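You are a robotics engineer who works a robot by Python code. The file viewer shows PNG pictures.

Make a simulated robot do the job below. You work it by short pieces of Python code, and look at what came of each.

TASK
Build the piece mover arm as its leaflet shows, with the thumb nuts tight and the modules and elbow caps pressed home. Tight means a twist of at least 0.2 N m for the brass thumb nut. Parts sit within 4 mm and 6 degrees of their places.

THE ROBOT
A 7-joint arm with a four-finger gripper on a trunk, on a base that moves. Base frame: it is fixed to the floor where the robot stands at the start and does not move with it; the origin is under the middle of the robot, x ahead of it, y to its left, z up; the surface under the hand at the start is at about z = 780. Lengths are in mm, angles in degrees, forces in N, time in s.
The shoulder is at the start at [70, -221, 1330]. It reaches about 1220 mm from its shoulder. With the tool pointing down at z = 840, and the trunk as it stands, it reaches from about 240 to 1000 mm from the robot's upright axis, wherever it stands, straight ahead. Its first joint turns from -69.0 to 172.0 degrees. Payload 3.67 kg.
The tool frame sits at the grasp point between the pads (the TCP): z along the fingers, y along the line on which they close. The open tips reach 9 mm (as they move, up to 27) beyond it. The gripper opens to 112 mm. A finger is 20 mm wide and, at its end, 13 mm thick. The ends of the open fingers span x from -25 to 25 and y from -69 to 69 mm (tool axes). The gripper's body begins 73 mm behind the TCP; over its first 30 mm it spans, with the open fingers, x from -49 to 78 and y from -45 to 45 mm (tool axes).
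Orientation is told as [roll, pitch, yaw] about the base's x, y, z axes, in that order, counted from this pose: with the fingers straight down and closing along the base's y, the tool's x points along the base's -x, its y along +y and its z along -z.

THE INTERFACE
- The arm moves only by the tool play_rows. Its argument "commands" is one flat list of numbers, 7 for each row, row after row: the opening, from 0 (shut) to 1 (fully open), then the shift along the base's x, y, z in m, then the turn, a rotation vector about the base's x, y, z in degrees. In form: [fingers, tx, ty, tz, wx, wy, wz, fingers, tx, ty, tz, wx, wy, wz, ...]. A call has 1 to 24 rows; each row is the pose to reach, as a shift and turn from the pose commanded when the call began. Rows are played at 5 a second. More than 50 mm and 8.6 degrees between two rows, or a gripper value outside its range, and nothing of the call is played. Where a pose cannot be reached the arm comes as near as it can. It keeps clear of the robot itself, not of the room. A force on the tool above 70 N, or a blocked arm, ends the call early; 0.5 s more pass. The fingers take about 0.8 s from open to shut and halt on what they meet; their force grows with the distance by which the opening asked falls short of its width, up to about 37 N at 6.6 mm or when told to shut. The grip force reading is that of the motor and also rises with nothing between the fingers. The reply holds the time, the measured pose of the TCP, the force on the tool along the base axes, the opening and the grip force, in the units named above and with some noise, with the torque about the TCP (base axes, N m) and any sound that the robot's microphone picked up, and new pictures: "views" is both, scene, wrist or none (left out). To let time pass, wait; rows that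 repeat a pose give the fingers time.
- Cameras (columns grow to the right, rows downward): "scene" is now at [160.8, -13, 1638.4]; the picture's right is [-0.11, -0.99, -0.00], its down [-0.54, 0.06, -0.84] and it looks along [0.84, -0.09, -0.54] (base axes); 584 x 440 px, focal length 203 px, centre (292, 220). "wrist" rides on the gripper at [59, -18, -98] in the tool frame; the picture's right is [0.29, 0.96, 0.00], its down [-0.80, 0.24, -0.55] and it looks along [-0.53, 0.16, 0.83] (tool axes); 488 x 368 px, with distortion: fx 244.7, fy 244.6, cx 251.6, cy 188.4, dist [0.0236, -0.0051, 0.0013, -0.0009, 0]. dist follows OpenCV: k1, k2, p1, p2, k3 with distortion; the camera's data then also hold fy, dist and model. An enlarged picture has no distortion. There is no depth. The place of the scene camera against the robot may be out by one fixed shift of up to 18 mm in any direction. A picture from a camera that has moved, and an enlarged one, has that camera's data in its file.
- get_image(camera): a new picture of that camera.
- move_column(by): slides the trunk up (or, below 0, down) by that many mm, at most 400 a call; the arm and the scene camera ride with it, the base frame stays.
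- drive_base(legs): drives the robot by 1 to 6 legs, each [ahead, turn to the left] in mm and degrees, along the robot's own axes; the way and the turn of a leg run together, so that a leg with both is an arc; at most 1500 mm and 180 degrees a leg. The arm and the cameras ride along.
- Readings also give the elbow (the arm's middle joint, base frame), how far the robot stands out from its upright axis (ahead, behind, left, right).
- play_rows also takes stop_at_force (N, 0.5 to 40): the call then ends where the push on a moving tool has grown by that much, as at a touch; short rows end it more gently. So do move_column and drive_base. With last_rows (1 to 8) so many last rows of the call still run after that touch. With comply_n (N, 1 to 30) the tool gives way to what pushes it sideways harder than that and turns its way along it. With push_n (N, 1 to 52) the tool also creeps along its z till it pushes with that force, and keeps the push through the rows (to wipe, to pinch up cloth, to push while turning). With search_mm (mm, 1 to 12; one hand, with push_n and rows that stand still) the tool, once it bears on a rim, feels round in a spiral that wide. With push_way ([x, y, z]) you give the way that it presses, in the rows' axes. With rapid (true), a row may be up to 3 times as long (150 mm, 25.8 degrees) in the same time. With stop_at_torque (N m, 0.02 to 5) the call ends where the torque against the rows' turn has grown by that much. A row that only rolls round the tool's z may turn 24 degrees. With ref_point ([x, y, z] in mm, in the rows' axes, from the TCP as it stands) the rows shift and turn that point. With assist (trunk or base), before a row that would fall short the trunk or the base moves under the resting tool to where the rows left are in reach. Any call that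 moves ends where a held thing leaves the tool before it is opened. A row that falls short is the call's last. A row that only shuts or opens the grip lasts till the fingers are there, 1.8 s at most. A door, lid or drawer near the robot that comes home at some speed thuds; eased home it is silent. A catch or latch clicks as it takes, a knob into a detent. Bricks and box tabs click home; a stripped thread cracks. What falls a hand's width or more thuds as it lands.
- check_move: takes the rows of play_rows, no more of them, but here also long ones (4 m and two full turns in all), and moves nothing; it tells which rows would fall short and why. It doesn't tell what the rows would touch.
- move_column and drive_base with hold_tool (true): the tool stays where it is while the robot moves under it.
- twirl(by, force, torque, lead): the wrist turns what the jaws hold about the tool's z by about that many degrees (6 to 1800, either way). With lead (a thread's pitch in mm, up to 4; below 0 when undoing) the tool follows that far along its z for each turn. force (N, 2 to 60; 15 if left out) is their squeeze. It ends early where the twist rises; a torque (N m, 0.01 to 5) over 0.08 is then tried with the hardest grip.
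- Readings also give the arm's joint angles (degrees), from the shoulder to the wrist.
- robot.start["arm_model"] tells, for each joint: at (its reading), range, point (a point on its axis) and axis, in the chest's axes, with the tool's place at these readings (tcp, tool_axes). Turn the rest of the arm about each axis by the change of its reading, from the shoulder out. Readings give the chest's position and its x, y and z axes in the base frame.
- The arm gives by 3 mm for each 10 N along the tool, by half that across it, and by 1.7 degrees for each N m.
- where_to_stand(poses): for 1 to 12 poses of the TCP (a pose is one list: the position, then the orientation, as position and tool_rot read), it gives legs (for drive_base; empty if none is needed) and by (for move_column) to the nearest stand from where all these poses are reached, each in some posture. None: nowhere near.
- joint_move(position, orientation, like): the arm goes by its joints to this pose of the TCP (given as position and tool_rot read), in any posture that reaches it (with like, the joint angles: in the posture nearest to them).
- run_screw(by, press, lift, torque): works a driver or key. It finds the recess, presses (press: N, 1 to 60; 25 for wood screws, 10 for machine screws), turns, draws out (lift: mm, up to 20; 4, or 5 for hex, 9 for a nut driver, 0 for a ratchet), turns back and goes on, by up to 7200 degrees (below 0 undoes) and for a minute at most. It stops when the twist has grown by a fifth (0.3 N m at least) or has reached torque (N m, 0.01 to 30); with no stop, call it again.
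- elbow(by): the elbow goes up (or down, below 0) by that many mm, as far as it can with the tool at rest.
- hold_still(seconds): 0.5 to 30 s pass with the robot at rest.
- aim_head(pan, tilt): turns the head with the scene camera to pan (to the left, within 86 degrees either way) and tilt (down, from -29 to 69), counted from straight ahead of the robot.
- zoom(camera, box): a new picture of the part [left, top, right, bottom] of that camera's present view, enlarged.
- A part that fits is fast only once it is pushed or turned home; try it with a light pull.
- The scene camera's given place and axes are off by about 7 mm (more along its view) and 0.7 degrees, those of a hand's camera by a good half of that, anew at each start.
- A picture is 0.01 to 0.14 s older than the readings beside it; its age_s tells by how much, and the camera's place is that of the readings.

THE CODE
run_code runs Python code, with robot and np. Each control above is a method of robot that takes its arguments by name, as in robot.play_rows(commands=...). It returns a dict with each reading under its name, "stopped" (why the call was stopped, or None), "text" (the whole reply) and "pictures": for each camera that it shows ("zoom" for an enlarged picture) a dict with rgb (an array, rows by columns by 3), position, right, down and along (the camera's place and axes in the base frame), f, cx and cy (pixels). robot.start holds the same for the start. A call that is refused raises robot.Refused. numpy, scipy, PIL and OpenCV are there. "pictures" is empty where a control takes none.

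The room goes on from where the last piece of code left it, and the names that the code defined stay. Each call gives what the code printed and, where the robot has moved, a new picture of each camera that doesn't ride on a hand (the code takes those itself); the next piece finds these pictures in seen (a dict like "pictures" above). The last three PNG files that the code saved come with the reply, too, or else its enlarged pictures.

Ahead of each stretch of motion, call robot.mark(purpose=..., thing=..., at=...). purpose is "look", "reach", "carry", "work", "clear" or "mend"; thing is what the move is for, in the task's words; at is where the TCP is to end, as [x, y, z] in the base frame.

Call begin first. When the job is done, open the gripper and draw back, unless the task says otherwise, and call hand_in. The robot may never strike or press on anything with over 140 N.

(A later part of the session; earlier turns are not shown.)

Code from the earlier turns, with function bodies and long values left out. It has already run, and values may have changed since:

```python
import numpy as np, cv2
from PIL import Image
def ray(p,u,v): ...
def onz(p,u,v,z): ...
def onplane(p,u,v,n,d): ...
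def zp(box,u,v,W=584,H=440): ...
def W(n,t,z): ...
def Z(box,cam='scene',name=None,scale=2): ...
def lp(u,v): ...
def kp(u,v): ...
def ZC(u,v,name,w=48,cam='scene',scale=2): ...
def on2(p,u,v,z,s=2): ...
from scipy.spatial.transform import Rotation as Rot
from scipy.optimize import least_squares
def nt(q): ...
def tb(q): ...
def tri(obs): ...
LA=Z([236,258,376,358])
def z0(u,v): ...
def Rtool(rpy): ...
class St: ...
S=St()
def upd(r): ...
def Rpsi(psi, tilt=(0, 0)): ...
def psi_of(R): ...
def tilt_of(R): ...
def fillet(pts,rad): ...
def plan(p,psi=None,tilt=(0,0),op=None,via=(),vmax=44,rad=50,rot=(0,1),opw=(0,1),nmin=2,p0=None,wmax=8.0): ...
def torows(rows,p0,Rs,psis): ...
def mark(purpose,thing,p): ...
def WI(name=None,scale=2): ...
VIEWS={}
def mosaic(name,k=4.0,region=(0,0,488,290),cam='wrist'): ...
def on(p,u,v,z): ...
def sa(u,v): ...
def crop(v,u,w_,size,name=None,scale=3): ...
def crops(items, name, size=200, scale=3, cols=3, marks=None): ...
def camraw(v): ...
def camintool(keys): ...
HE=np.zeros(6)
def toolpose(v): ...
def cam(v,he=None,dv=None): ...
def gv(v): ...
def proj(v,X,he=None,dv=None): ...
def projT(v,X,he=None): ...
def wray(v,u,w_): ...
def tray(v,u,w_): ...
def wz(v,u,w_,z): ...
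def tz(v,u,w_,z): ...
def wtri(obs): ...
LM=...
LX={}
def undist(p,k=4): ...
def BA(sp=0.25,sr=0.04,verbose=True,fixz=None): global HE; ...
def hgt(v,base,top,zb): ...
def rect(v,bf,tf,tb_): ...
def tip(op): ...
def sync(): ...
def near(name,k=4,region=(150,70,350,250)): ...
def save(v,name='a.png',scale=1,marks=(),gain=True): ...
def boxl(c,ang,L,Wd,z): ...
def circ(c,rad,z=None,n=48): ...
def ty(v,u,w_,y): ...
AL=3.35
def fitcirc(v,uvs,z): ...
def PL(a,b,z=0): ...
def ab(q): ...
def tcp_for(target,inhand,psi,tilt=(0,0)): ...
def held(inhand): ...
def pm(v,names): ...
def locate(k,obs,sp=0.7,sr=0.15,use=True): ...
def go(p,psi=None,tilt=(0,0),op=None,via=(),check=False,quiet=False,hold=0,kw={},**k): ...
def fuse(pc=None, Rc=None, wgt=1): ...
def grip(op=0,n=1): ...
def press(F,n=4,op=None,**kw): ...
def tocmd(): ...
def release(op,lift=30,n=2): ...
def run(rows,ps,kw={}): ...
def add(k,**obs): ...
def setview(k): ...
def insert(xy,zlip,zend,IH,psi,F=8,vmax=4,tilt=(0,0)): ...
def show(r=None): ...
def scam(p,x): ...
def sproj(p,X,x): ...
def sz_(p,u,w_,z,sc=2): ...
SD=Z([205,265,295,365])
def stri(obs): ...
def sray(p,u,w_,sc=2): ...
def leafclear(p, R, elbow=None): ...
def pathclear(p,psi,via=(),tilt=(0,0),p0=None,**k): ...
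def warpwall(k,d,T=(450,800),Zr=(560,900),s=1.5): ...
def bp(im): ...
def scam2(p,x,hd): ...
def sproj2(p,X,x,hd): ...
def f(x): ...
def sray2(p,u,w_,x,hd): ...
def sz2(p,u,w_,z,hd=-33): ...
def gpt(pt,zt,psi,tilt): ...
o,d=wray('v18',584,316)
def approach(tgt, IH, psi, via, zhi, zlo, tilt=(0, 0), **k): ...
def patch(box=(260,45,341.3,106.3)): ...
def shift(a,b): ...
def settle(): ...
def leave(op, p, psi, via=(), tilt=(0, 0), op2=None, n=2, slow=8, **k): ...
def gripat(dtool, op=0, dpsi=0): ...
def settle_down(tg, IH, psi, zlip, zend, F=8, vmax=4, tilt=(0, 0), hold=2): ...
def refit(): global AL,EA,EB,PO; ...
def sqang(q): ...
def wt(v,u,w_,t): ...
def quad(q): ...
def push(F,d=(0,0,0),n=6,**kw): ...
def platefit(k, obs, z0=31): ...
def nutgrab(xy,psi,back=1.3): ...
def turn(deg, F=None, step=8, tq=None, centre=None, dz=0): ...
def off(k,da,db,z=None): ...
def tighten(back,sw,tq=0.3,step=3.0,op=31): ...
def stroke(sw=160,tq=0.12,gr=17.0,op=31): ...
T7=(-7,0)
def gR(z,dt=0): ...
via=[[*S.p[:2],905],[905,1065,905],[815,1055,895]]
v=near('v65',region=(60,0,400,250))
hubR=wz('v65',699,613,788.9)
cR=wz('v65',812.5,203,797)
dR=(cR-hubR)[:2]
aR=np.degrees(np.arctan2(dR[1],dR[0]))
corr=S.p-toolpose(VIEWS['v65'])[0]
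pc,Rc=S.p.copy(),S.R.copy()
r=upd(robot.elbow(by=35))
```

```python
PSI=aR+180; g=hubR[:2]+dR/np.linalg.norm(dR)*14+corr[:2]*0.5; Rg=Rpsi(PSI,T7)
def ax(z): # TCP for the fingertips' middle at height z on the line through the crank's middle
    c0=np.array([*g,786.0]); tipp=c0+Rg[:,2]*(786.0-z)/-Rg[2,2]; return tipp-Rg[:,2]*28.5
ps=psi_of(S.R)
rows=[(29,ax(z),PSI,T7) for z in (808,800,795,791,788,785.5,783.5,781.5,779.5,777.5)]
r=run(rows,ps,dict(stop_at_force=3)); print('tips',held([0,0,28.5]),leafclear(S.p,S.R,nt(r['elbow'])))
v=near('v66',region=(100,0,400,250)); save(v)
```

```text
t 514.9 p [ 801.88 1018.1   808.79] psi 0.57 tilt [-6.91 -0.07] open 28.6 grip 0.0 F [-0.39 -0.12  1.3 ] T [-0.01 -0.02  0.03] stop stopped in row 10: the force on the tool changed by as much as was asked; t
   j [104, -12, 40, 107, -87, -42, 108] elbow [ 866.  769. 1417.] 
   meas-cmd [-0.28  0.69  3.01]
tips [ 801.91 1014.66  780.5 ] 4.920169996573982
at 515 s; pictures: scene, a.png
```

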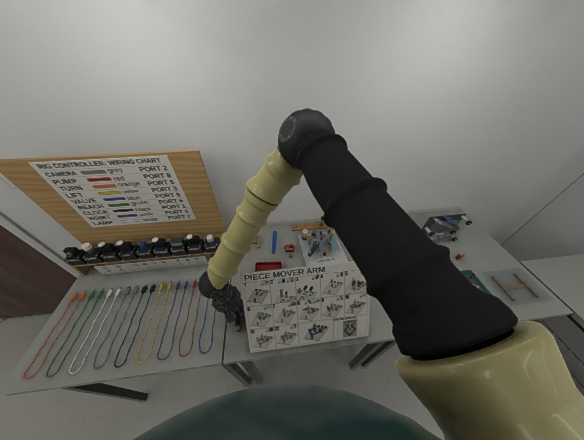

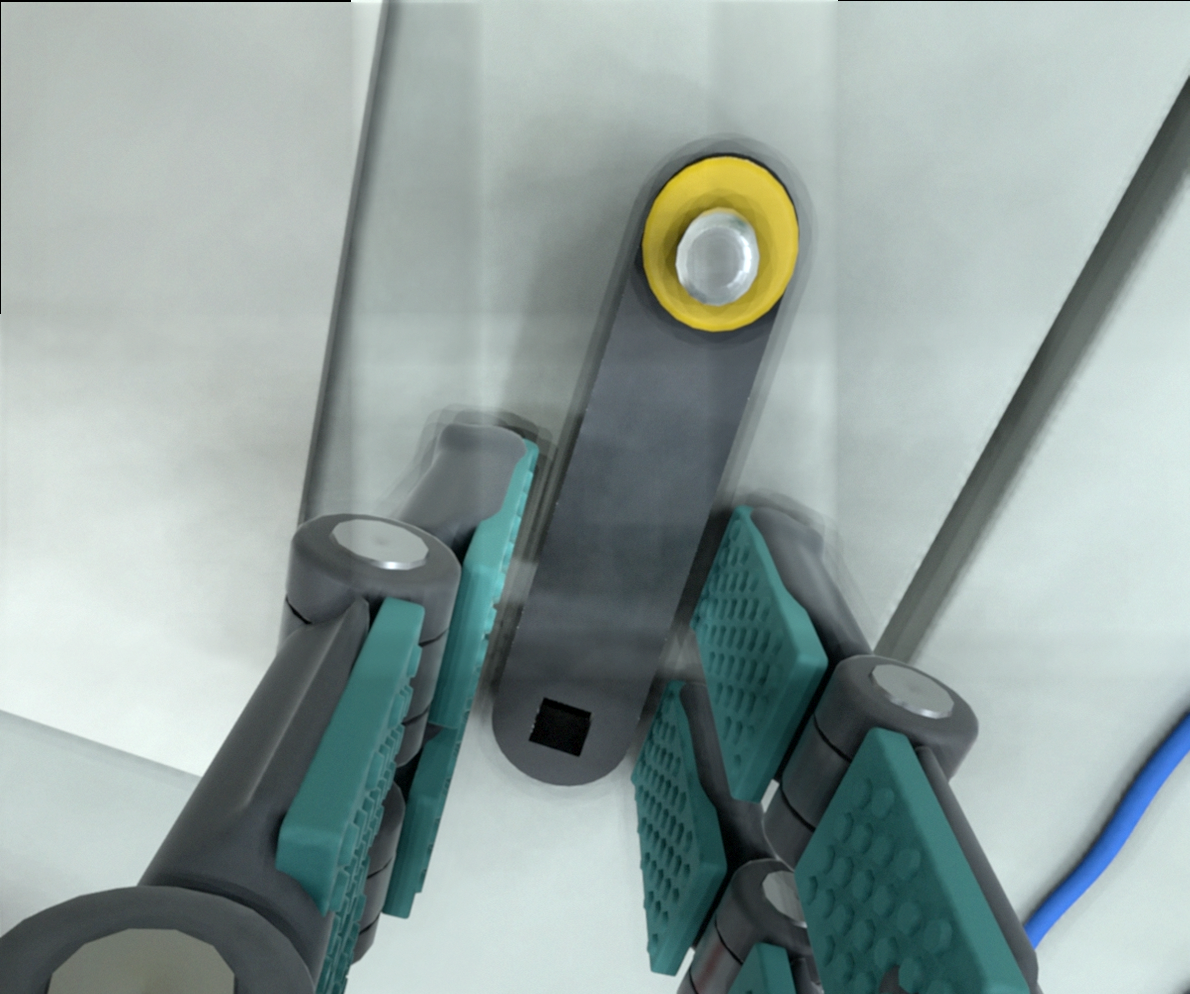

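```python
q=S.p+[0,0,1.1]
r=upd(robot.play_rows(commands=torows([(29,q,PSI,T7),(0,q,PSI,T7)],S.p,Rg,PSI))); S.cop=0; fuse(); show()
mark('carry','collared crank',[*LX['shR'][:2],860])
go(S.p+[0,18,45],PSI,tilt=T7,via=[S.p+[0,2,15]],vmax=18,rad=10)
v=near('v67',region=(100,0,400,250)); save(v)
a=Z([236,258,376,358]); Image.fromarray(np.hstack([a['rgb'],LA['rgb']])).save('b.png')
```

```text
t 515.5 p [ 801.5  1017.62  811.31] psi 0.54 tilt [-6.92 -0.03] open 19.9 grip 36.5 F [ 0.   -1.17  1.3 ] T [ 0.01 -0.    0.02] stop 
   j [104, -12, 40, 107, -87, -42, 108] elbow [ 868.  769. 1420.] 
t 517.0 p [ 801.24 1035.64  856.15] psi 0.60 tilt [-6.96 -0.02] open 19.9 grip 36.9 F [-0.02  0.22  0.  ] T [-0.02 -0.01 -0.02] stop 
   j [107, -12, 44, 108, -83, -45, 106] elbow [ 857.  771. 1452.] 
   meas-cmd [-0.87  0.08 -0.51]
at 517 s; pictures: scene, a.png, b.png
```

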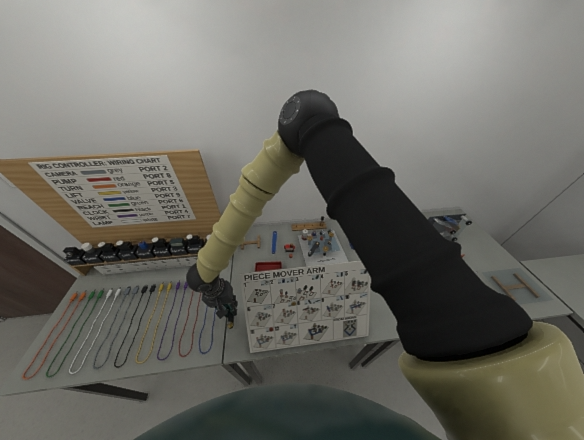

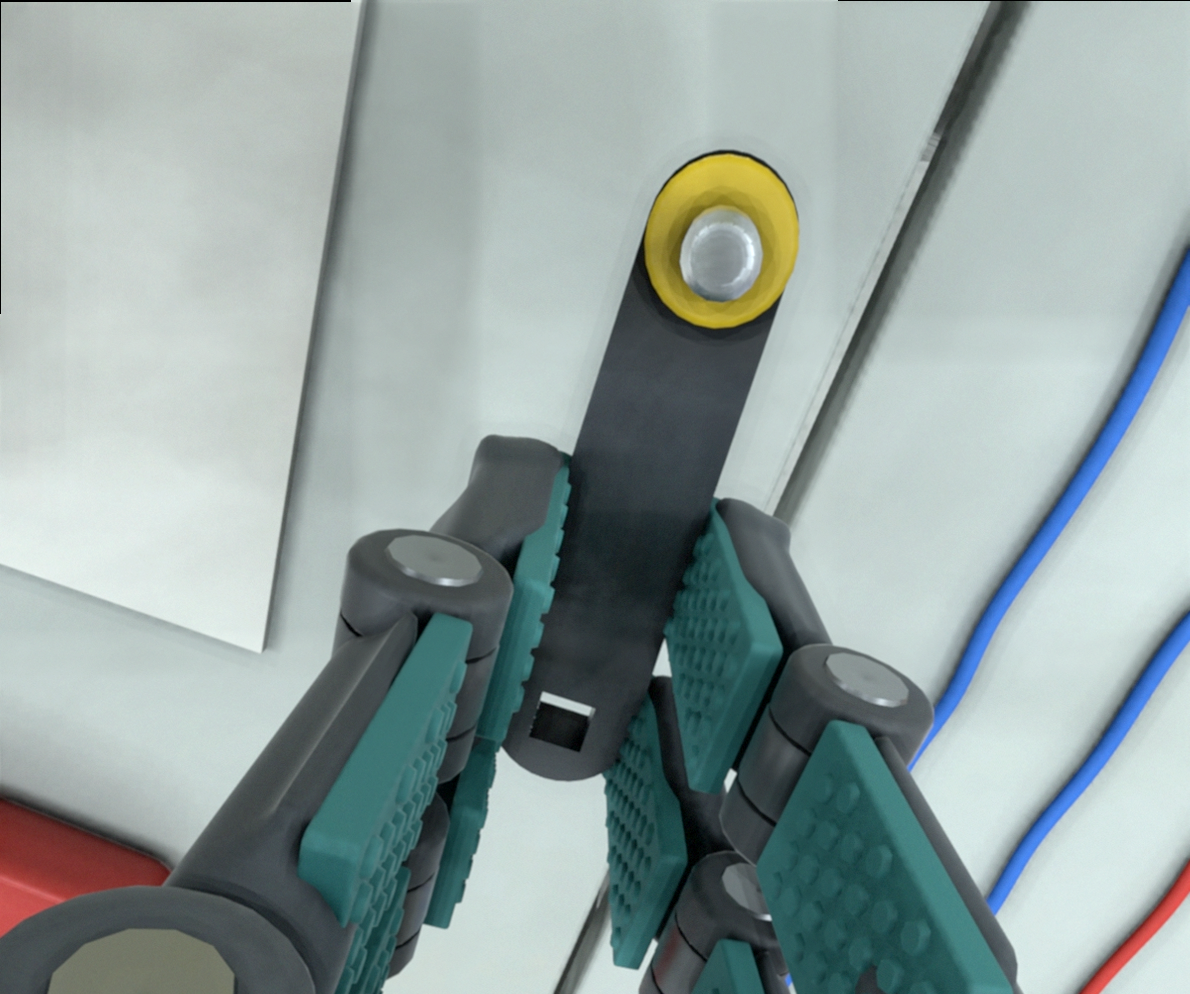

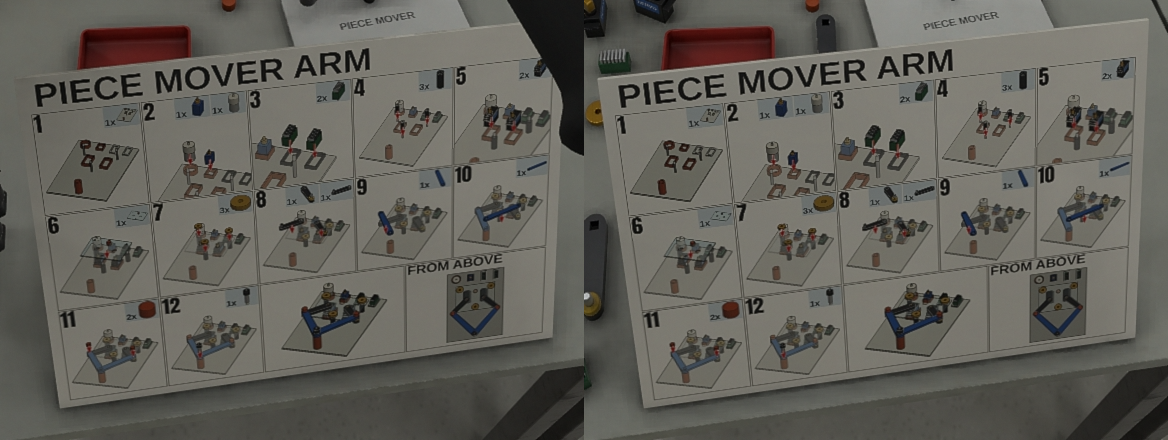

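```python
print(S.p,S.psi,S.cop,S.pm)
print(list(VIEWS.keys())[-10:])
print({k:np.round(v,1).tolist() for k,v in LX.items()})
save(VIEWS['v67'],'a.png',1)
```

```text
[ 801.24 1035.64  856.15] 0.585980711966954 0.0 [ 800.63 1035.7   855.8 ]
['v58', 'v59', 'v60', 'v61', 'v62', 'v63', 'v64z', 'v65', 'v66', 'v67']
{'pinL': [938.0, 774.9, 805.3], 'lk1s': [1075.3, 859.8, 785.1], 'skLb': [1039.5, 662.3, 787.1], 'P': [983.8, 658.4, 786.4], 'foot': [848.4, 547.3, 780.7], 'vfoot': [878.1, 764.6, 778.4], 'vfoot2': [895.6, 772.7, 777.9], 'vtop': [878.0, 764.6, 807.3], 'vnoz': [890.0, 761.6, 820.5], 'sL_FH': [1039.3, 662.3, 800.6], 'sL_FL': [1040.7, 635.5, 800.3], 'sL_BL': [1087.3, 638.6, 800.8], 'sR_FH': [1042.8, 602.6, 800.8], 'sR_FL': [1044.3, 575.9, 800.8], 'sR_BL': [1090.7, 578.8, 800.5], 'sR_BH': [1089.1, 605.4, 800.6], 'sRb': [1042.9, 602.5, 787.1], 'vs_BH': [1154.1, 655.5, 798.3], 'st1': [1095.7, 677.3, 841.1], 'st3': [1021.2, 618.0, 840.9], 'sp1': [1219.7, 724.4, 822.7], 'sp2': [1218.8, 679.4, 822.7], 'sp3': [1217.6, 634.7, 822.8], 'plBL': [1160.5, 725.7, 784.9], 'm1_BL': [1163.6, 588.4, 795.1], 'vsb_BH': [1154.5, 654.3, 786.2], 'pnoz': [1147.5, 783.4, 836.9], 'nutM': [1219.7, 791.7, 787.2], 'lk1b': [1200.0, 842.5, 784.1], 'capM': [1038.9, 779.2, 788.7], 'm2_BL': [1166.2, 544.3, 794.6], 'plBR': [1171.8, 527.3, 786.4], 'st2': [1101.9, 567.9, 840.9], 'vsb_FL': [1129.1, 631.1, 787.4], 'm1b_FL': [1125.3, 586.0, 788.0], 'leafTR': [809.4, 546.1, 1042.2], 'nutR': [1215.6, 489.4, 787.2], 'lk2s': [1173.7, 458.7, 784.4], 'sRb_FL': [1045.8, 575.7, 783.0], 'Rr': [988.7, 572.8, 787.0], 'sL_BH': [1085.4, 664.8, 801.7], 'h1': [1114.1, 1025.6, 790.7], 'h3': [1189.6, 968.2, 790.8], 'knob': [1126.1, 970.3, 807.0], 'shA': [1039.9, 1025.5, 834.8], 'cc1': [1100.3, 1039.9, 791.3], 'h2': [1110.5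, 916.0, 791.0], 'shB': [1051.8, 951.2, 833.4], 'lk2b': [1048.9, 460.7, 784.3], 'm2b_FL': [1128.2, 542.1, 786.6], 'm1_BH': [1162.5, 608.9, 794.7], 'm2_BH': [1165.2, 564.9, 794.2], 'vsb_FH': [1127.8, 653.7, 787.2], 'vs_BL': [1155.6, 633.0, 798.1], 'shL': [1053.1, 650.0, 844.4], 'shR': [1056.9, 590.0, 843.3], 'kn2': [1084.9, 621.1, 842.0], 'hubL': [1007.8, 768.8, 789.0]}
at 517 s; pictures: a.png
```

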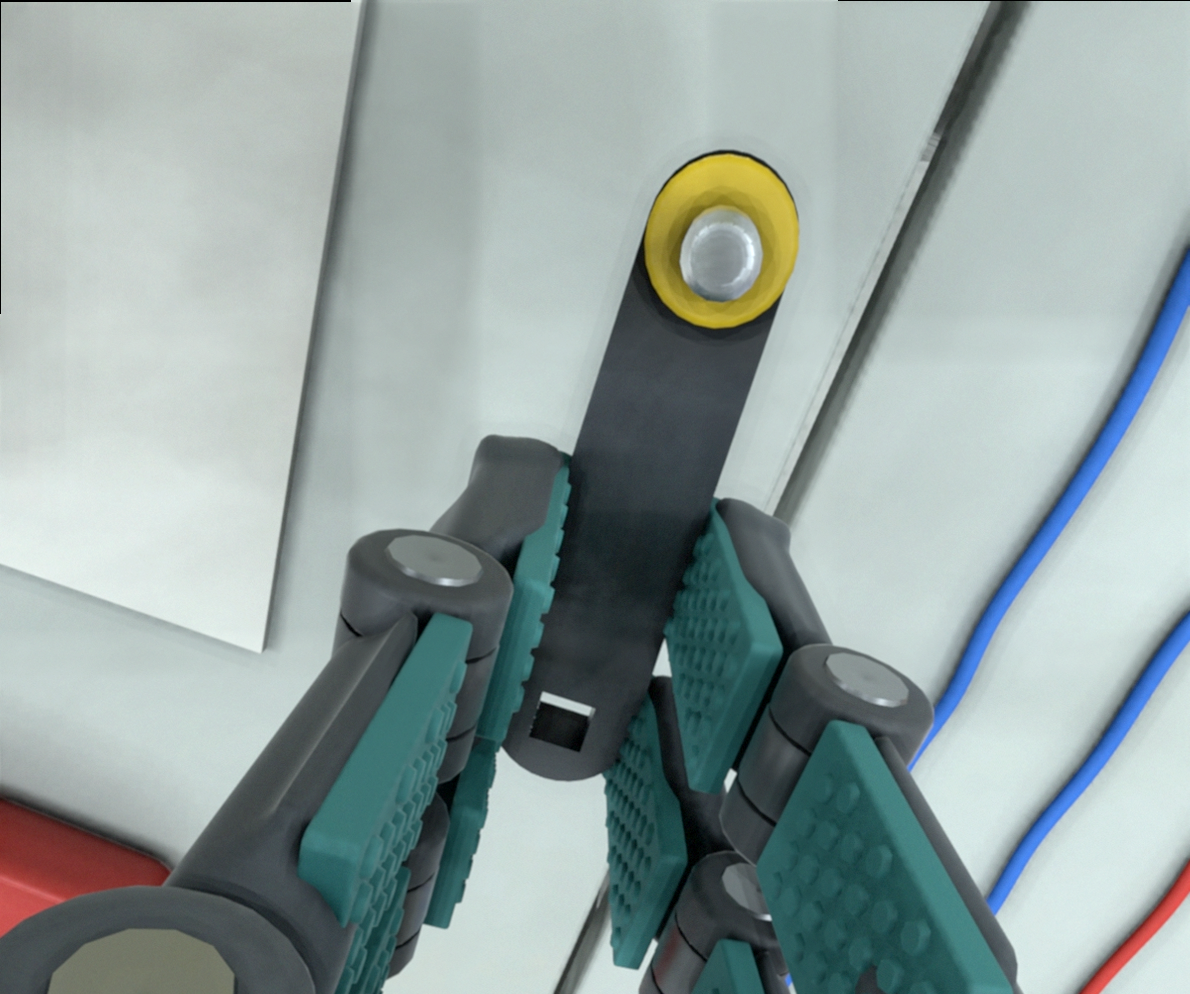

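```python
crops([('v66',720,245),('v66',561,725),('v67',720,245),('v67',561,725)],'a.png',size=220,scale=3,cols=2)
print(HE, VIEWS['v66']['open'],VIEWS['v67']['open'],toolpose(VIEWS['v66'])[0],tilt_of(toolpose(VIEWS['v66'])[1]),toolpose(VIEWS['v67'])[0],tilt_of(toolpose(VIEWS['v67'])[1]))
```

```text
[ 6.01  0.4  -9.91  0.13 -0.02  0.03] 28.6 19.9 [ 801.7  1018.79  808.59] [-6.84 -0.08] [ 800.96 1036.49  855.49] [-6.81 -0.09]
at 517 s; pictures: a.png
```

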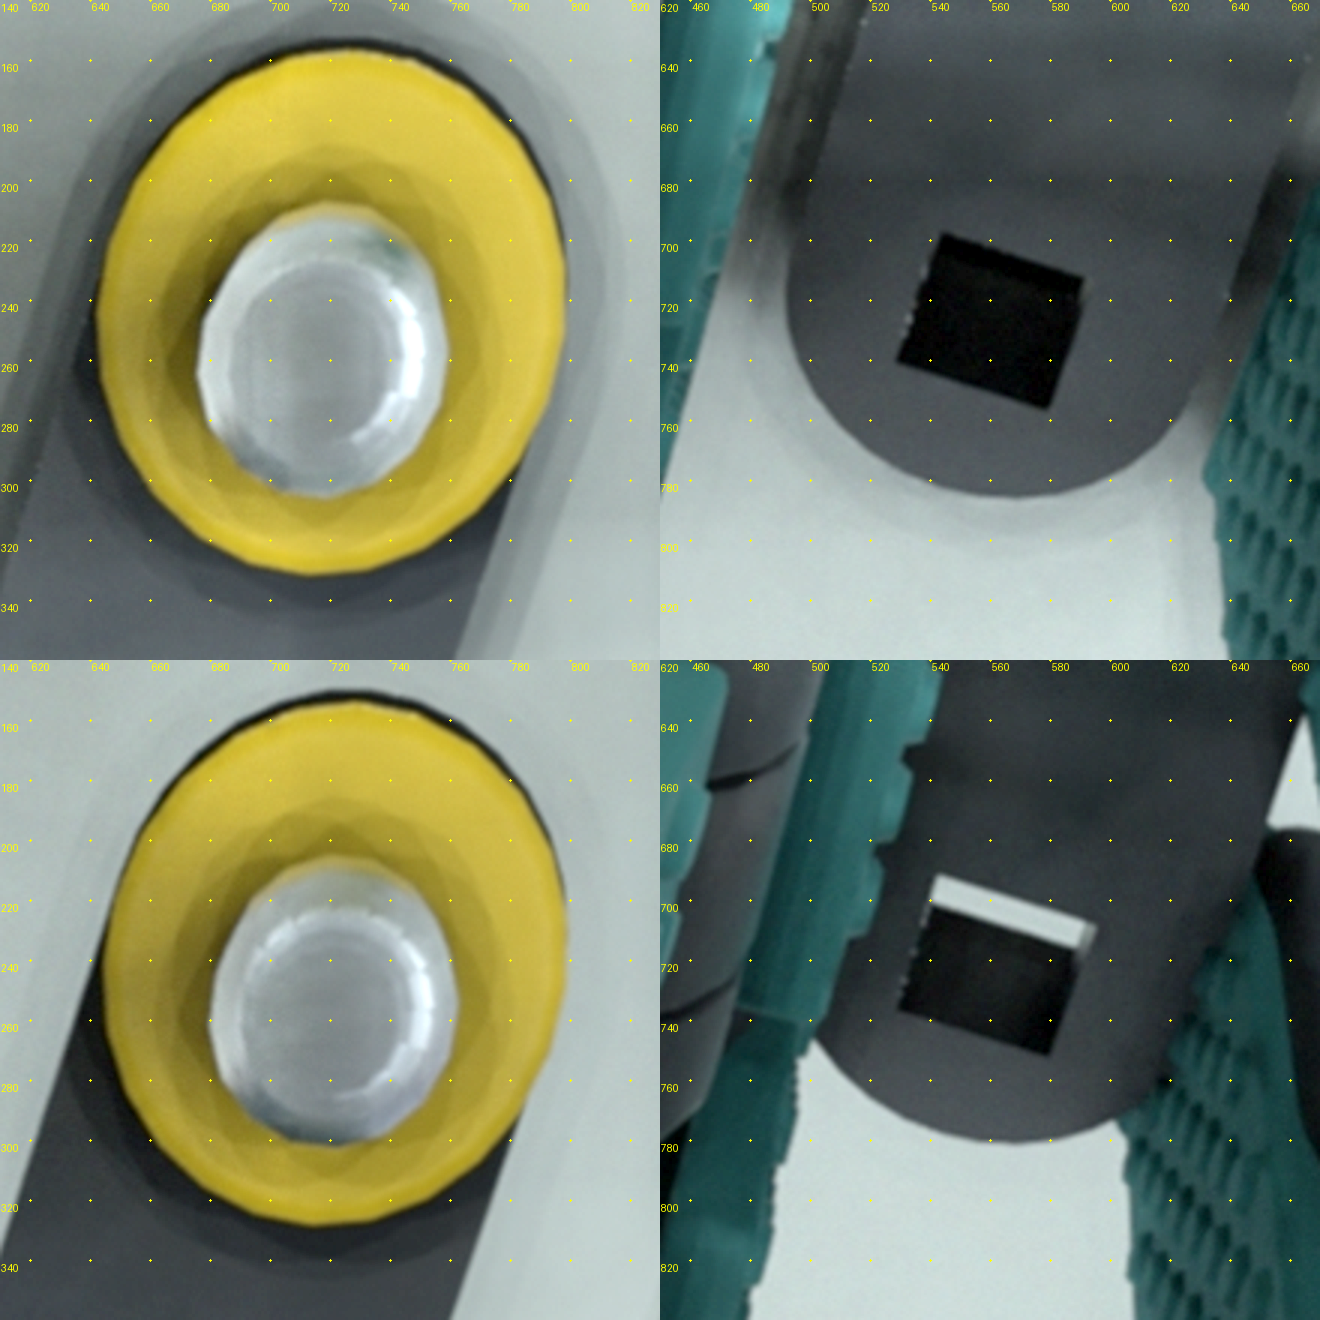

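```python
def yel(k):
    a=VIEWS[k]['rgb'].astype(float); m=((a[...,0]-a[...,2])>55)&(a[...,0]>70)
    m[:120]=0; m[360:]=0; m[:,:600]=0; m[:,840:]=0
    cs,h=cv2.findContours(m.astype(np.uint8),cv2.RETR_CCOMP,cv2.CHAIN_APPROX_NONE)
    cs=sorted(cs,key=lambda c:-len(c)); return cs[0][:,0].astype(float)+0.5,cs[1][:,0].astype(float)+0.5
sq={'v66':[(543.7,697.3),(596,713.5),(579.3,756.3),(528.7,740.3)],'v67':[(542.3,691.3),(595.5,708.3),(579.7,751.7),(529,736)]}
for k in ('v66','v67'):
    o,i=yel(k); print(k,cv2.fitEllipse(o.astype(np.float32)),cv2.fitEllipse(i.astype(np.float32)))
o,i=yel('v66')
for zt in (786,787,788):
    q=[wz('v66',*u,zt) for u in sq['v66']]; print(zt,sqang(q))
    for dz in (5,6,7,8):
        c,r_,e=fitcirc('v66',o[::5],zt+dz); print('   ',dz,c,round(r_,2),round(e,2),np.linalg.norm(c-np.mean(q,0)[:2]).round(2),np.degrees(np.arctan2(*(np.mean(q,0)[:2]-c)[::-1])).round(2))
for z in (804,806,808,810):
    print(z,wz('v66',717.5,259.5,z))
print(cam('v66')[0])
```

```text
Traceback (most recent call last):
  File "code145", line 8, in <module>
    o,i=yel(k); print(k,cv2.fitEllipse(o.astype(np.float32)),cv2.fitEllipse(i.astype(np.float32)))
                                                             ~~~~~~~~~~~~~~^^^^^^^^^^^^^^^^^^^^^^
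cv2.error: OpenCV(4.12.0) /io/opencv/modules/imgproc/src/shapedescr.cpp:361: error: (-201:Incorrect size of input array) There should be at least 5 points to fit the ellipse in function 'fitEllipseNoDirect'
at 517 s; pictures: none, as the robot has not moved
```

```python
def yel(k):
    a=VIEWS[k]['rgb'].astype(float); m=((a[...,0]-a[...,2])>55)&(a[...,0]>70)
    m[:120]=0; m[360:]=0; m[:,:600]=0; m[:,840:]=0
    cs,h=cv2.findContours(m.astype(np.uint8),cv2.RETR_EXTERNAL,cv2.CHAIN_APPROX_NONE)
    c=max(cs,key=len)[:,0]; hull=cv2.convexHull(c)[:,0]; return hull.astype(float)+0.5
for k in ('v66','v67'):
    o=yel(k); print(k,len(o),cv2.fitEllipse(o.astype(np.float32)))
o=yel('v66')
for zt in (786,787,788):
    q=[wz('v66',*u,zt) for u in sq['v66']]; print(zt,sqang(q))
    for dz in (5,6,7,8):
        c,r_,e=fitcirc('v66',o,zt+dz); print('   ',dz,c,round(r_,2),round(e,2),np.linalg.norm(c-np.mean(q,0)[:2]).round(2),np.degrees(np.arctan2(*(np.mean(q,0)[:2]-c)[::-1])).round(2))
for z in (804,806,808,810):
    print(z,wz('v66',717.5,259.5,z))
print(cam('v66')[0])
```

```text
v66 46 ((721.1925659179688, 244.01547241210938), (151.29542541503906, 173.45892333984375), 11.516722679138184)
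v67 47 ((723.2880859375, 240.7670135498047), (147.31222534179688, 172.00112915039062), 9.595038414001465)
786 (np.float64(0.018401371991093256), array([8.5, 8.5, 8.5, 8.4]), array([ 817.16, 1016.31]))
    5 [ 746.16 1015.56] 8.75 0.48 71.01 0.61
    6 [ 746.08 1015.54] 8.68 0.48 71.08 0.62
    7 [ 746.01 1015.53] 8.61 0.48 71.16 0.63
    8 [ 745.93 1015.52] 8.54 0.47 71.23 0.64
787 (np.float64(0.01840137199071341), array([8.4, 8.4, 8.4, 8.3]), array([ 816.55, 1016.29]))
    5 [ 746.08 1015.54] 8.68 0.48 70.47 0.61
    6 [ 746.01 1015.53] 8.61 0.48 70.55 0.62
    7 [ 745.93 1015.52] 8.54 0.47 70.62 0.63
    8 [ 745.86 1015.5 ] 8.47 0.47 70.7 0.64
788 (np.float64(0.01840137199130621), array([8.4, 8.4, 8.3, 8.3]), array([ 815.94, 1016.27]))
    5 [ 746.01 1015.53] 8.61 0.48 69.93 0.61
    6 [ 745.93 1015.52] 8.54 0.47 70.01 0.62
    7 [ 745.86 1015.5 ] 8.47 0.47 70.09 0.63
    8 [ 745.78 1015.49] 8.41 0.47 70.16 0.64
804 [ 746.3 1015.5  804. ]
806 [ 746.13 1015.47  806.  ]
808 [ 745.95 1015.44  808.  ]
810 [ 745.78 1015.41  810.  ]
[ 736.59 1013.77  917.69]
at 517 s; pictures: none, as the robot has not moved
```

```python
p6,R6=toolpose(VIEWS['v66'])
pts66=[(u,788) for u in sq['v66']]+[((642,246),795),((799,240),795),((726,156.5),795),((714,331.5),795),((717.4,259.5),808)]
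obs67=sq['v67']+[(644.5,243.3),(799.5,237.2),(727.5,154),(715.5,328.5),(721.1,256.2)]
W=np.array([wz('v66',*u,z) for u,z in pts66]); hubw=W[:4].mean(0)
T=(W-p6)@R6; c0=(hubw-p6)@R6
Rc0=R6.T@Rpsi(0.6)   # crank axes in tool frame (x toward pin, z down)
def mod(x): return (T-c0)@Rot.from_rotvec(x[3:],degrees=True).as_matrix().T+c0+x[:3]
s=least_squares(lambda x: np.r_[(projT('v67',mod(x))-np.array(obs67)).ravel()/0.7,x[:3]/2,x[3:]/3],np.zeros(6)); x=s.x
print('x',x,'sd',np.sqrt(np.diag(np.linalg.inv(s.jac.T@s.jac))).round(2)); print((projT('v67',mod(x))-np.array(obs67)).round(1))
Rc=Rot.from_rotvec(x[3:],degrees=True).as_matrix()@Rc0; ch=c0+x[:3]
print('hub top in tool',c0,ch,'crank axes rotvec in tool',Rot.from_matrix(Rc0).as_rotvec(degrees=True),Rot.from_matrix(Rc).as_rotvec(degrees=True))
IH=ch+Rc@[0,0,10]; print('IH',IH)
Rt=Rpsi(AL+45)@Rc.T; print(psi_of(Rt),tilt_of(Rt))
print(S.r['contact_force'],S.r['wrist_torque'],S.r['gripper_force'])
```

```text
x [ 0.2  -0.13  1.09  0.87 -0.19  0.21] sd [0.07 0.06 0.15 0.32 0.21 0.07]
[[ 1.3  1.2]
 [ 0.2  0.1]
 [-0.8 -0.5]
 [-0.5 -0.5]
 [-0.4 -0.3]
 [ 0.2  0.1]
 [ 0.3  0.4]
 [-0.3 -0.5]
 [-0.   0.1]]
hub top in tool [-14.2   -0.2   20.76] [-14.01  -0.33  21.85] crank axes rotvec in tool [-6.85  0.    0.05] [-5.98 -0.2   0.25]
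IH [-14.05   0.71  31.79]
48.70992695799261 [-4.1  -4.35]
[0.1, 0.2, 0.0] [-0.02, 0.0, -0.02] 36.9
at 517 s; pictures: none, as the robot has not moved
```

```python
psiC,tlC=48.7,(-4.1,-4.35)
tg=LX['shR'].copy()
via=[[818,1058,892],[915,1060,905],[1020,680,908]]
pe=tcp_for([*tg[:2],857],IH,psiC,tlC); print(pe,pathclear(pe,psiC,via,tlC,rad=60,rot=(0.25,0.85)))
rows=plan(pe,psiC,tlC,None,via,rad=60,rot=(0.25,0.85))[0]
for o,q,ps,tl in rows:
    R=Rpsi(ps,tl); print(q.round(),round(ps),tl.round(1),(q+R@IH).round(),(q+R@(IH+[70,0,0])).round(),round(leafclear(q,R)))
go(pe,psiC,tlC,via=via,rad=60,rot=(0.25,0.85),check=True)
```

```text
[1045.78  581.29  888.75] 34.4
[ 810. 1046.  873.] 1 [-7. -0.] [ 824. 1043.  841.] [ 754. 1042.  841.] 42
[ 844. 1057.  894.] 1 [-7. -0.] [ 858. 1054.  862.] [ 788. 1054.  862.] 58
[ 886. 1057.  901.] 1 [-7. -0.] [ 900. 1054.  869.] [ 830. 1053.  869.] 59
[ 918. 1031.  905.] 1 [-7. -0.] [ 933. 1028.  873.] [ 863. 1028.  873.] 43
[934. 992. 906.] 5 [-6.7 -0.5] [948. 990. 874.] [878. 983. 874.] 39
[945. 951. 906.] 11 [-6.3 -1. ] [959. 950. 874.] [891. 937. 874.] 48
[957. 909. 906.] 16 [-6.  -1.5] [971. 911. 874.] [904. 891. 875.] 59
[968. 868. 907.] 22 [-5.7 -2. ] [982. 871. 875.] [917. 845. 875.] 72
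[979. 827. 907.] 28 [-5.4 -2.4] [993. 831. 875.] [931. 799. 875.] 86
[991. 786. 907.] 33 [-5.  -2.9] [1004.  791.  875.] [945. 753. 876.] 100
[1002.  745.  907.] 39 [-4.7 -3.4] [1015.  752.  876.] [960. 708. 876.] 115
[1013.  704.  907.] 44 [-4.4 -3.9] [1025.  712.  875.] [975. 663. 875.] 130
[1024.  663.  903.] 49 [-4.1 -4.4] [1036.  671.  871.] [989. 619. 872.] 144
[1035.  622.  897.] 49 [-4.1 -4.4] [1046.  631.  865.] [1000.  578.  865.] 155
[1043.  593.  891.] 49 [-4.1 -4.4] [1054.  602.  859.] [1008.  550.  860.] 164
[1046.  581.  889.] 49 [-4.1 -4.4] [1057.  590.  857.] [1011.  537.  857.] 167
16 every row is in reach
at 517 s; pictures: scene
```

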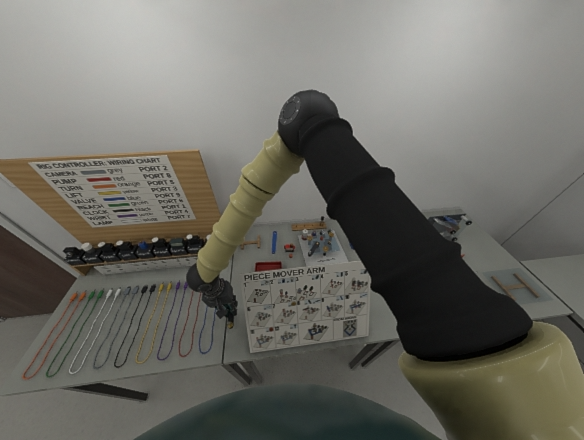

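```python
mark('carry','collared crank',tcp_for([*tg[:2],829],IH,psiC,tlC))
approach(tg,IH,psiC,via,857,848,tilt=tlC,rad=60,rot=(0.25,0.85))
settle(); show()
v=near('v68',4,(100,0,400,250))
names=['st1','st2','st3','P','Rr','shL','shR','kn2','plBR','m2_BL']
print({k:np.round(q) for k,q in zip(names,pm('v68',names))})
save(v,'a.png',1,pm('v68',names))
crops([('v68',720,245),('v68',561,725)],'b.png',size=220,scale=3,cols=2)
```

```text
t 521.3 p [1046.13  580.78  879.28] psi 48.26 tilt [-4.27 -4.24] open 19.9 grip 36.7 F [ 0.51  0.31 -1.3 ] T [ 0.05 -0.01 -0.03] stop 
   j [110, 34, 32, 100, -85, -43, 7] elbow [ 785.  372. 1448.] 
   meas-cmd [ 0.35 -0.51 -0.47]
t 521.8 p [1046.05  580.95  879.46] psi 48.39 tilt [-4.22 -4.27] open 19.9 grip 36.6 F [ 0.07  0.27 -0.6 ] T [-0.02 -0.02 -0.02] stop 
   j [110, 34, 32, 100, -85, -43, 7] elbow [ 785.  372. 1448.] {'mean force': [0.48, -0.31, -0.75]}
{'st1': array([ 592., 1063.]), 'st2': array([293., 657.]), 'st3': array([836., 741.]), 'P': array([1029.,  709.]), 'Rr': array([900., 348.]), 'shL': array([729., 935.]), 'shR': array([578., 683.]), 'kn2': array([518., 862.]), 'plBR': array([ 29., 505.]), 'm2_BL': array([ 77., 576.])}
at 522 s; pictures: scene, a.png, b.png
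```

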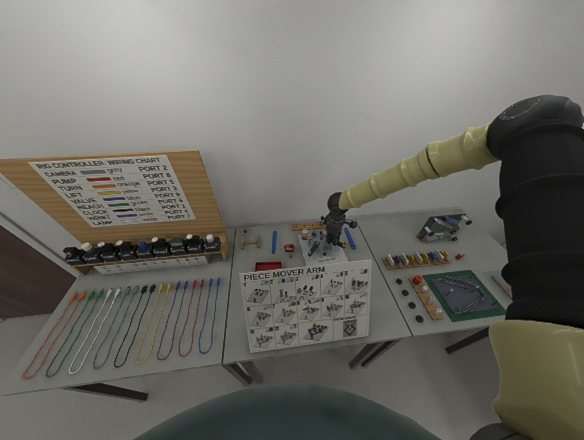

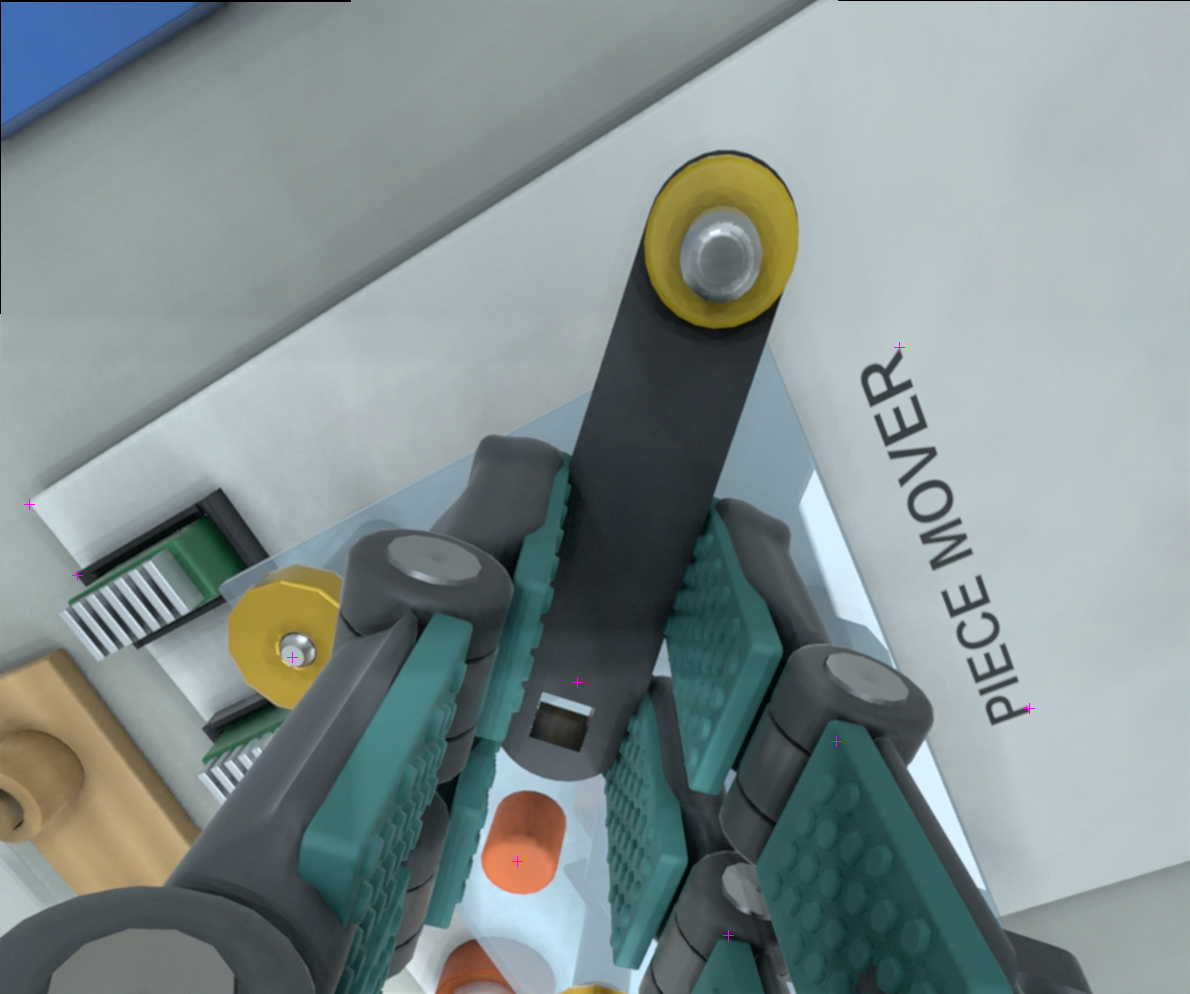

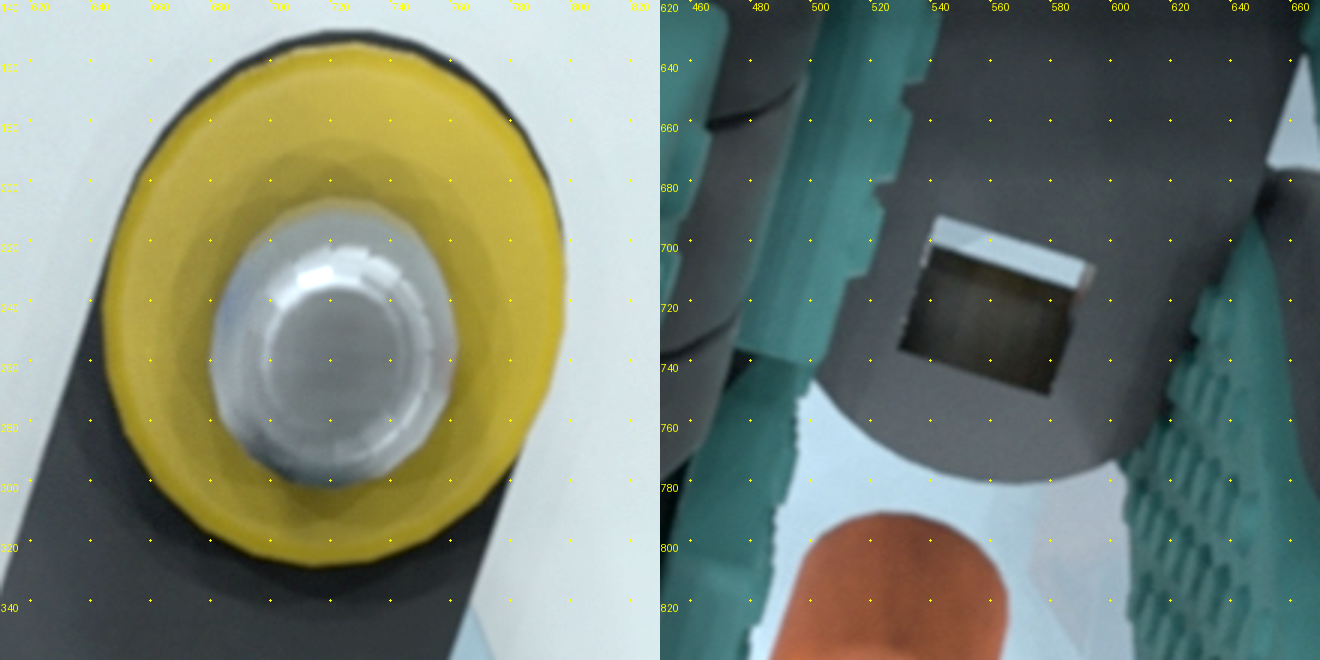

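```python
nn=['st2','P','Rr','kn2','plBR','m2_BL']
crops([('v68',*q) for q in pm('v68',nn)],'a.png',size=100,scale=4,cols=3,marks=[[q] for q in pm('v68',nn)])
for n_ in ('P','Rr','kn2','shR'): print(n_,LM[n_][-3:])
it=[(LM[n_][-1][0],*LM[n_][-1][1:]) for n_ in ('P','Rr','kn2','shR')]
crops(it,'b.png',size=100,scale=4,cols=4,marks=[[i[1:]] for i in it])
```

```text
P [('v25', 847, 203), ('v48', 1305, 73), ('v62', 601, 192)]
Rr [('v56', 967, 271), ('v62', 237, 424), ('v59', 104, 158)]
kn2 [('v48', 626, 219), ('v50', 76, 245), ('v45', 1075, 383)]
shR [('v45', 749, 277), ('v58', 82, 250), ('v59', 301, 612)]
at 522 s; pictures: a.png, b.png
```

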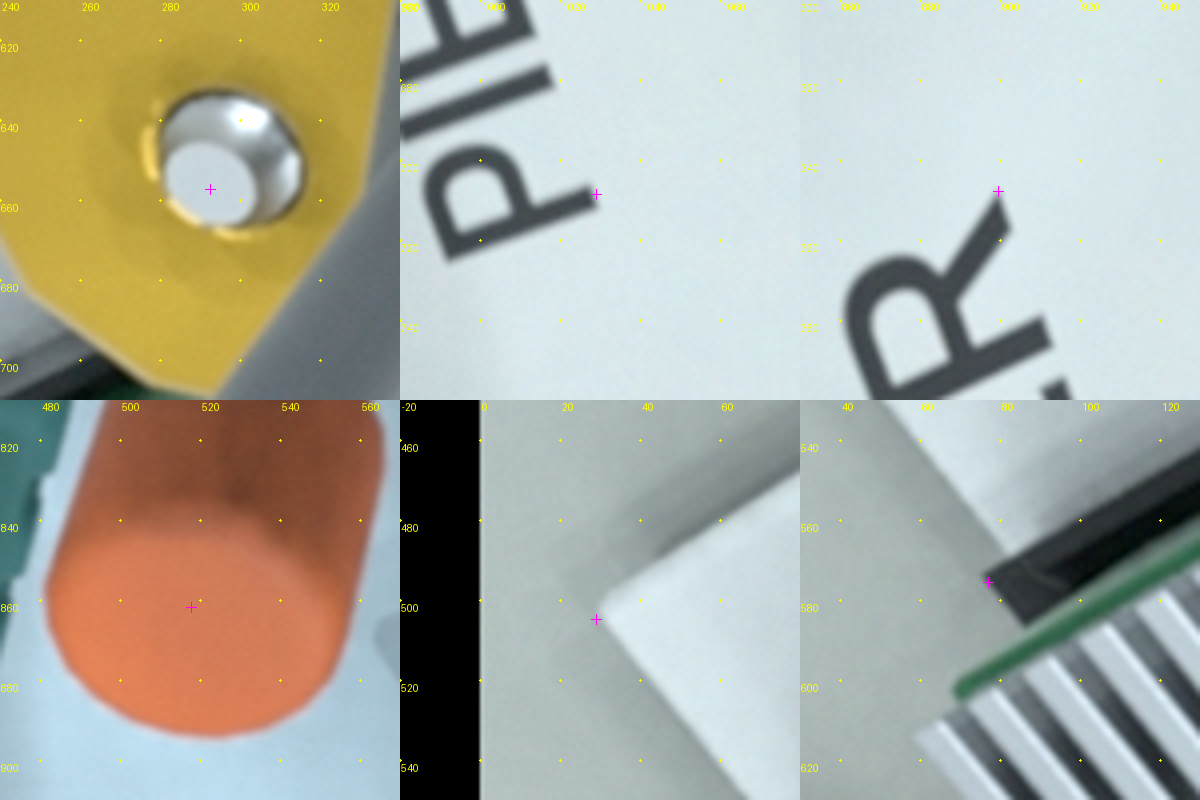

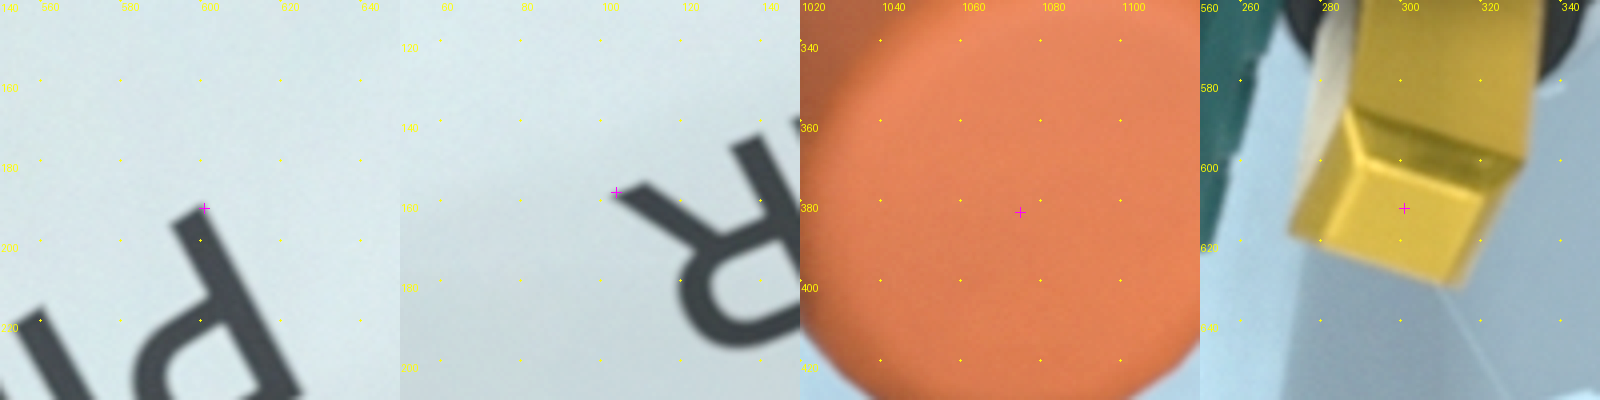

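```python
locate('v68',[('st2',292.7,656.3),('P',1029.5,711.5),('Rr',900,349.5),('kn2',519,864),('plBR',28.5,502),('m2_BL',76,574.5)])
print(held(IH),tg)
print(sqang([wz('v59',*u,843.3) for u in [(290,600),(321,609),(311.5,631.5),(280.5,620.5)]]))
print(sqang([wz('v59',*u,840) for u in [(287,587),(331,600.5),(316,631),(272,618)]]))
print('crank yaw',psi_of(S.R@Rc),tilt_of(S.R@Rc))
```

```text
dv [ 0.15 -0.04 -0.28 -0.03  0.01  0.18] res [[-0.0, 0.9], [-0.2, -0.9], [1.1, -0.3], [-1.4, -1.4], [0.1, 1.4], [0.3, 0.1]] p [1046.66  580.9   878.47] psi 48.41 tilt [-4.21 -4.21]
[1057.8   589.53  846.68] [1056.93  590.03  843.29]
(np.float64(49.14715211437363), array([5.4, 5.4, 5.7, 4.9]), array([1057.41,  589.54]))
(np.float64(49.04970158362413), array([7.9, 7.6, 8.1, 7.6]), array([1058.83,  588.79]))
crank yaw 48.170189980630305 [-0.09  0.12]
at 522 s; pictures: none, as the robot has not moved
```

```python
psiC=48.9
settle_down(tg,IH,psiC,845,827,F=5,tilt=tlC,hold=1)
v=near('v69',4,(100,0,400,250)); save(v,'a.png',1)
```

```text
t 524.0 p [1045.76  580.31  861.27] psi 49.11 tilt [-4.04 -4.81] open 19.9 grip 37.2 F [ 0.38 -0.24 -0.1 ] T [ 0.03 -0.01  0.  ] stop stopped in row 7: the force on the tool changed by as much as was asked; th
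   j [108, 33, 32, 99, -87, -42, 8] elbow [ 791.  375. 1437.] 
   meas-cmd [-0.06 -0.94  2.52]
   held at [1057.09  589.15  829.62]
at 524 s; pictures: scene, a.png
```

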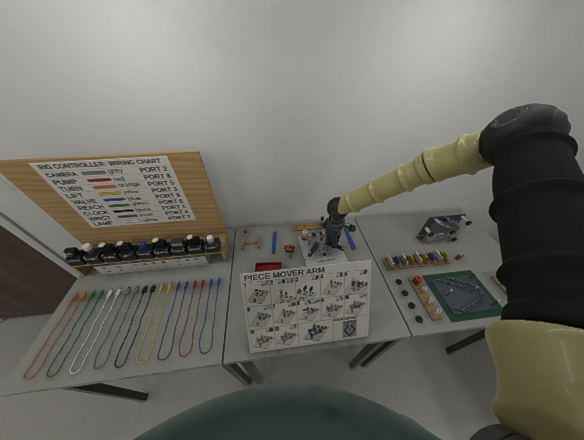

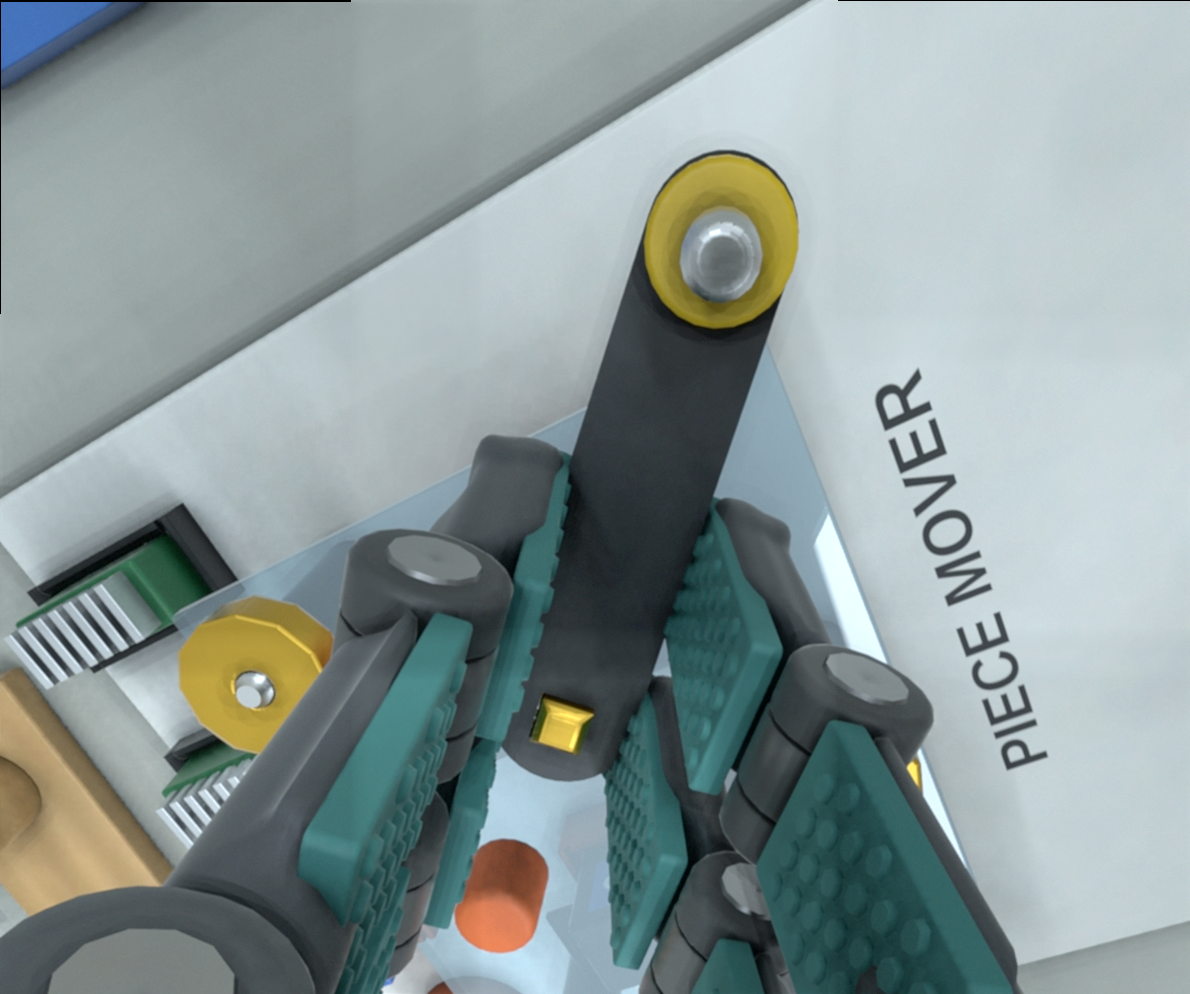

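```python
v=mosaic('v70',4,(200,0,488,368))
pinL=PL(-59.5,79.5,856); tube=PL(-155,0,839)
names=['P','Rr','kn2','st3','shL']
save(v,'a.png',0.8,pm('v70',names)+[proj('v70',pinL)[0],proj('v70',tube)[0]])
print(v['rgb'].shape,proj('v70',[pinL,tube]),LM['tube'],[k for k in LM if 'pin' in k])
```

```text
(1461, 1140, 3) [[ 704.09 1174.73]
 [1325.34  499.75]] [('v56', 1450, 645)] ['pinL', 'pinT']
at 524 s; pictures: a.png
```

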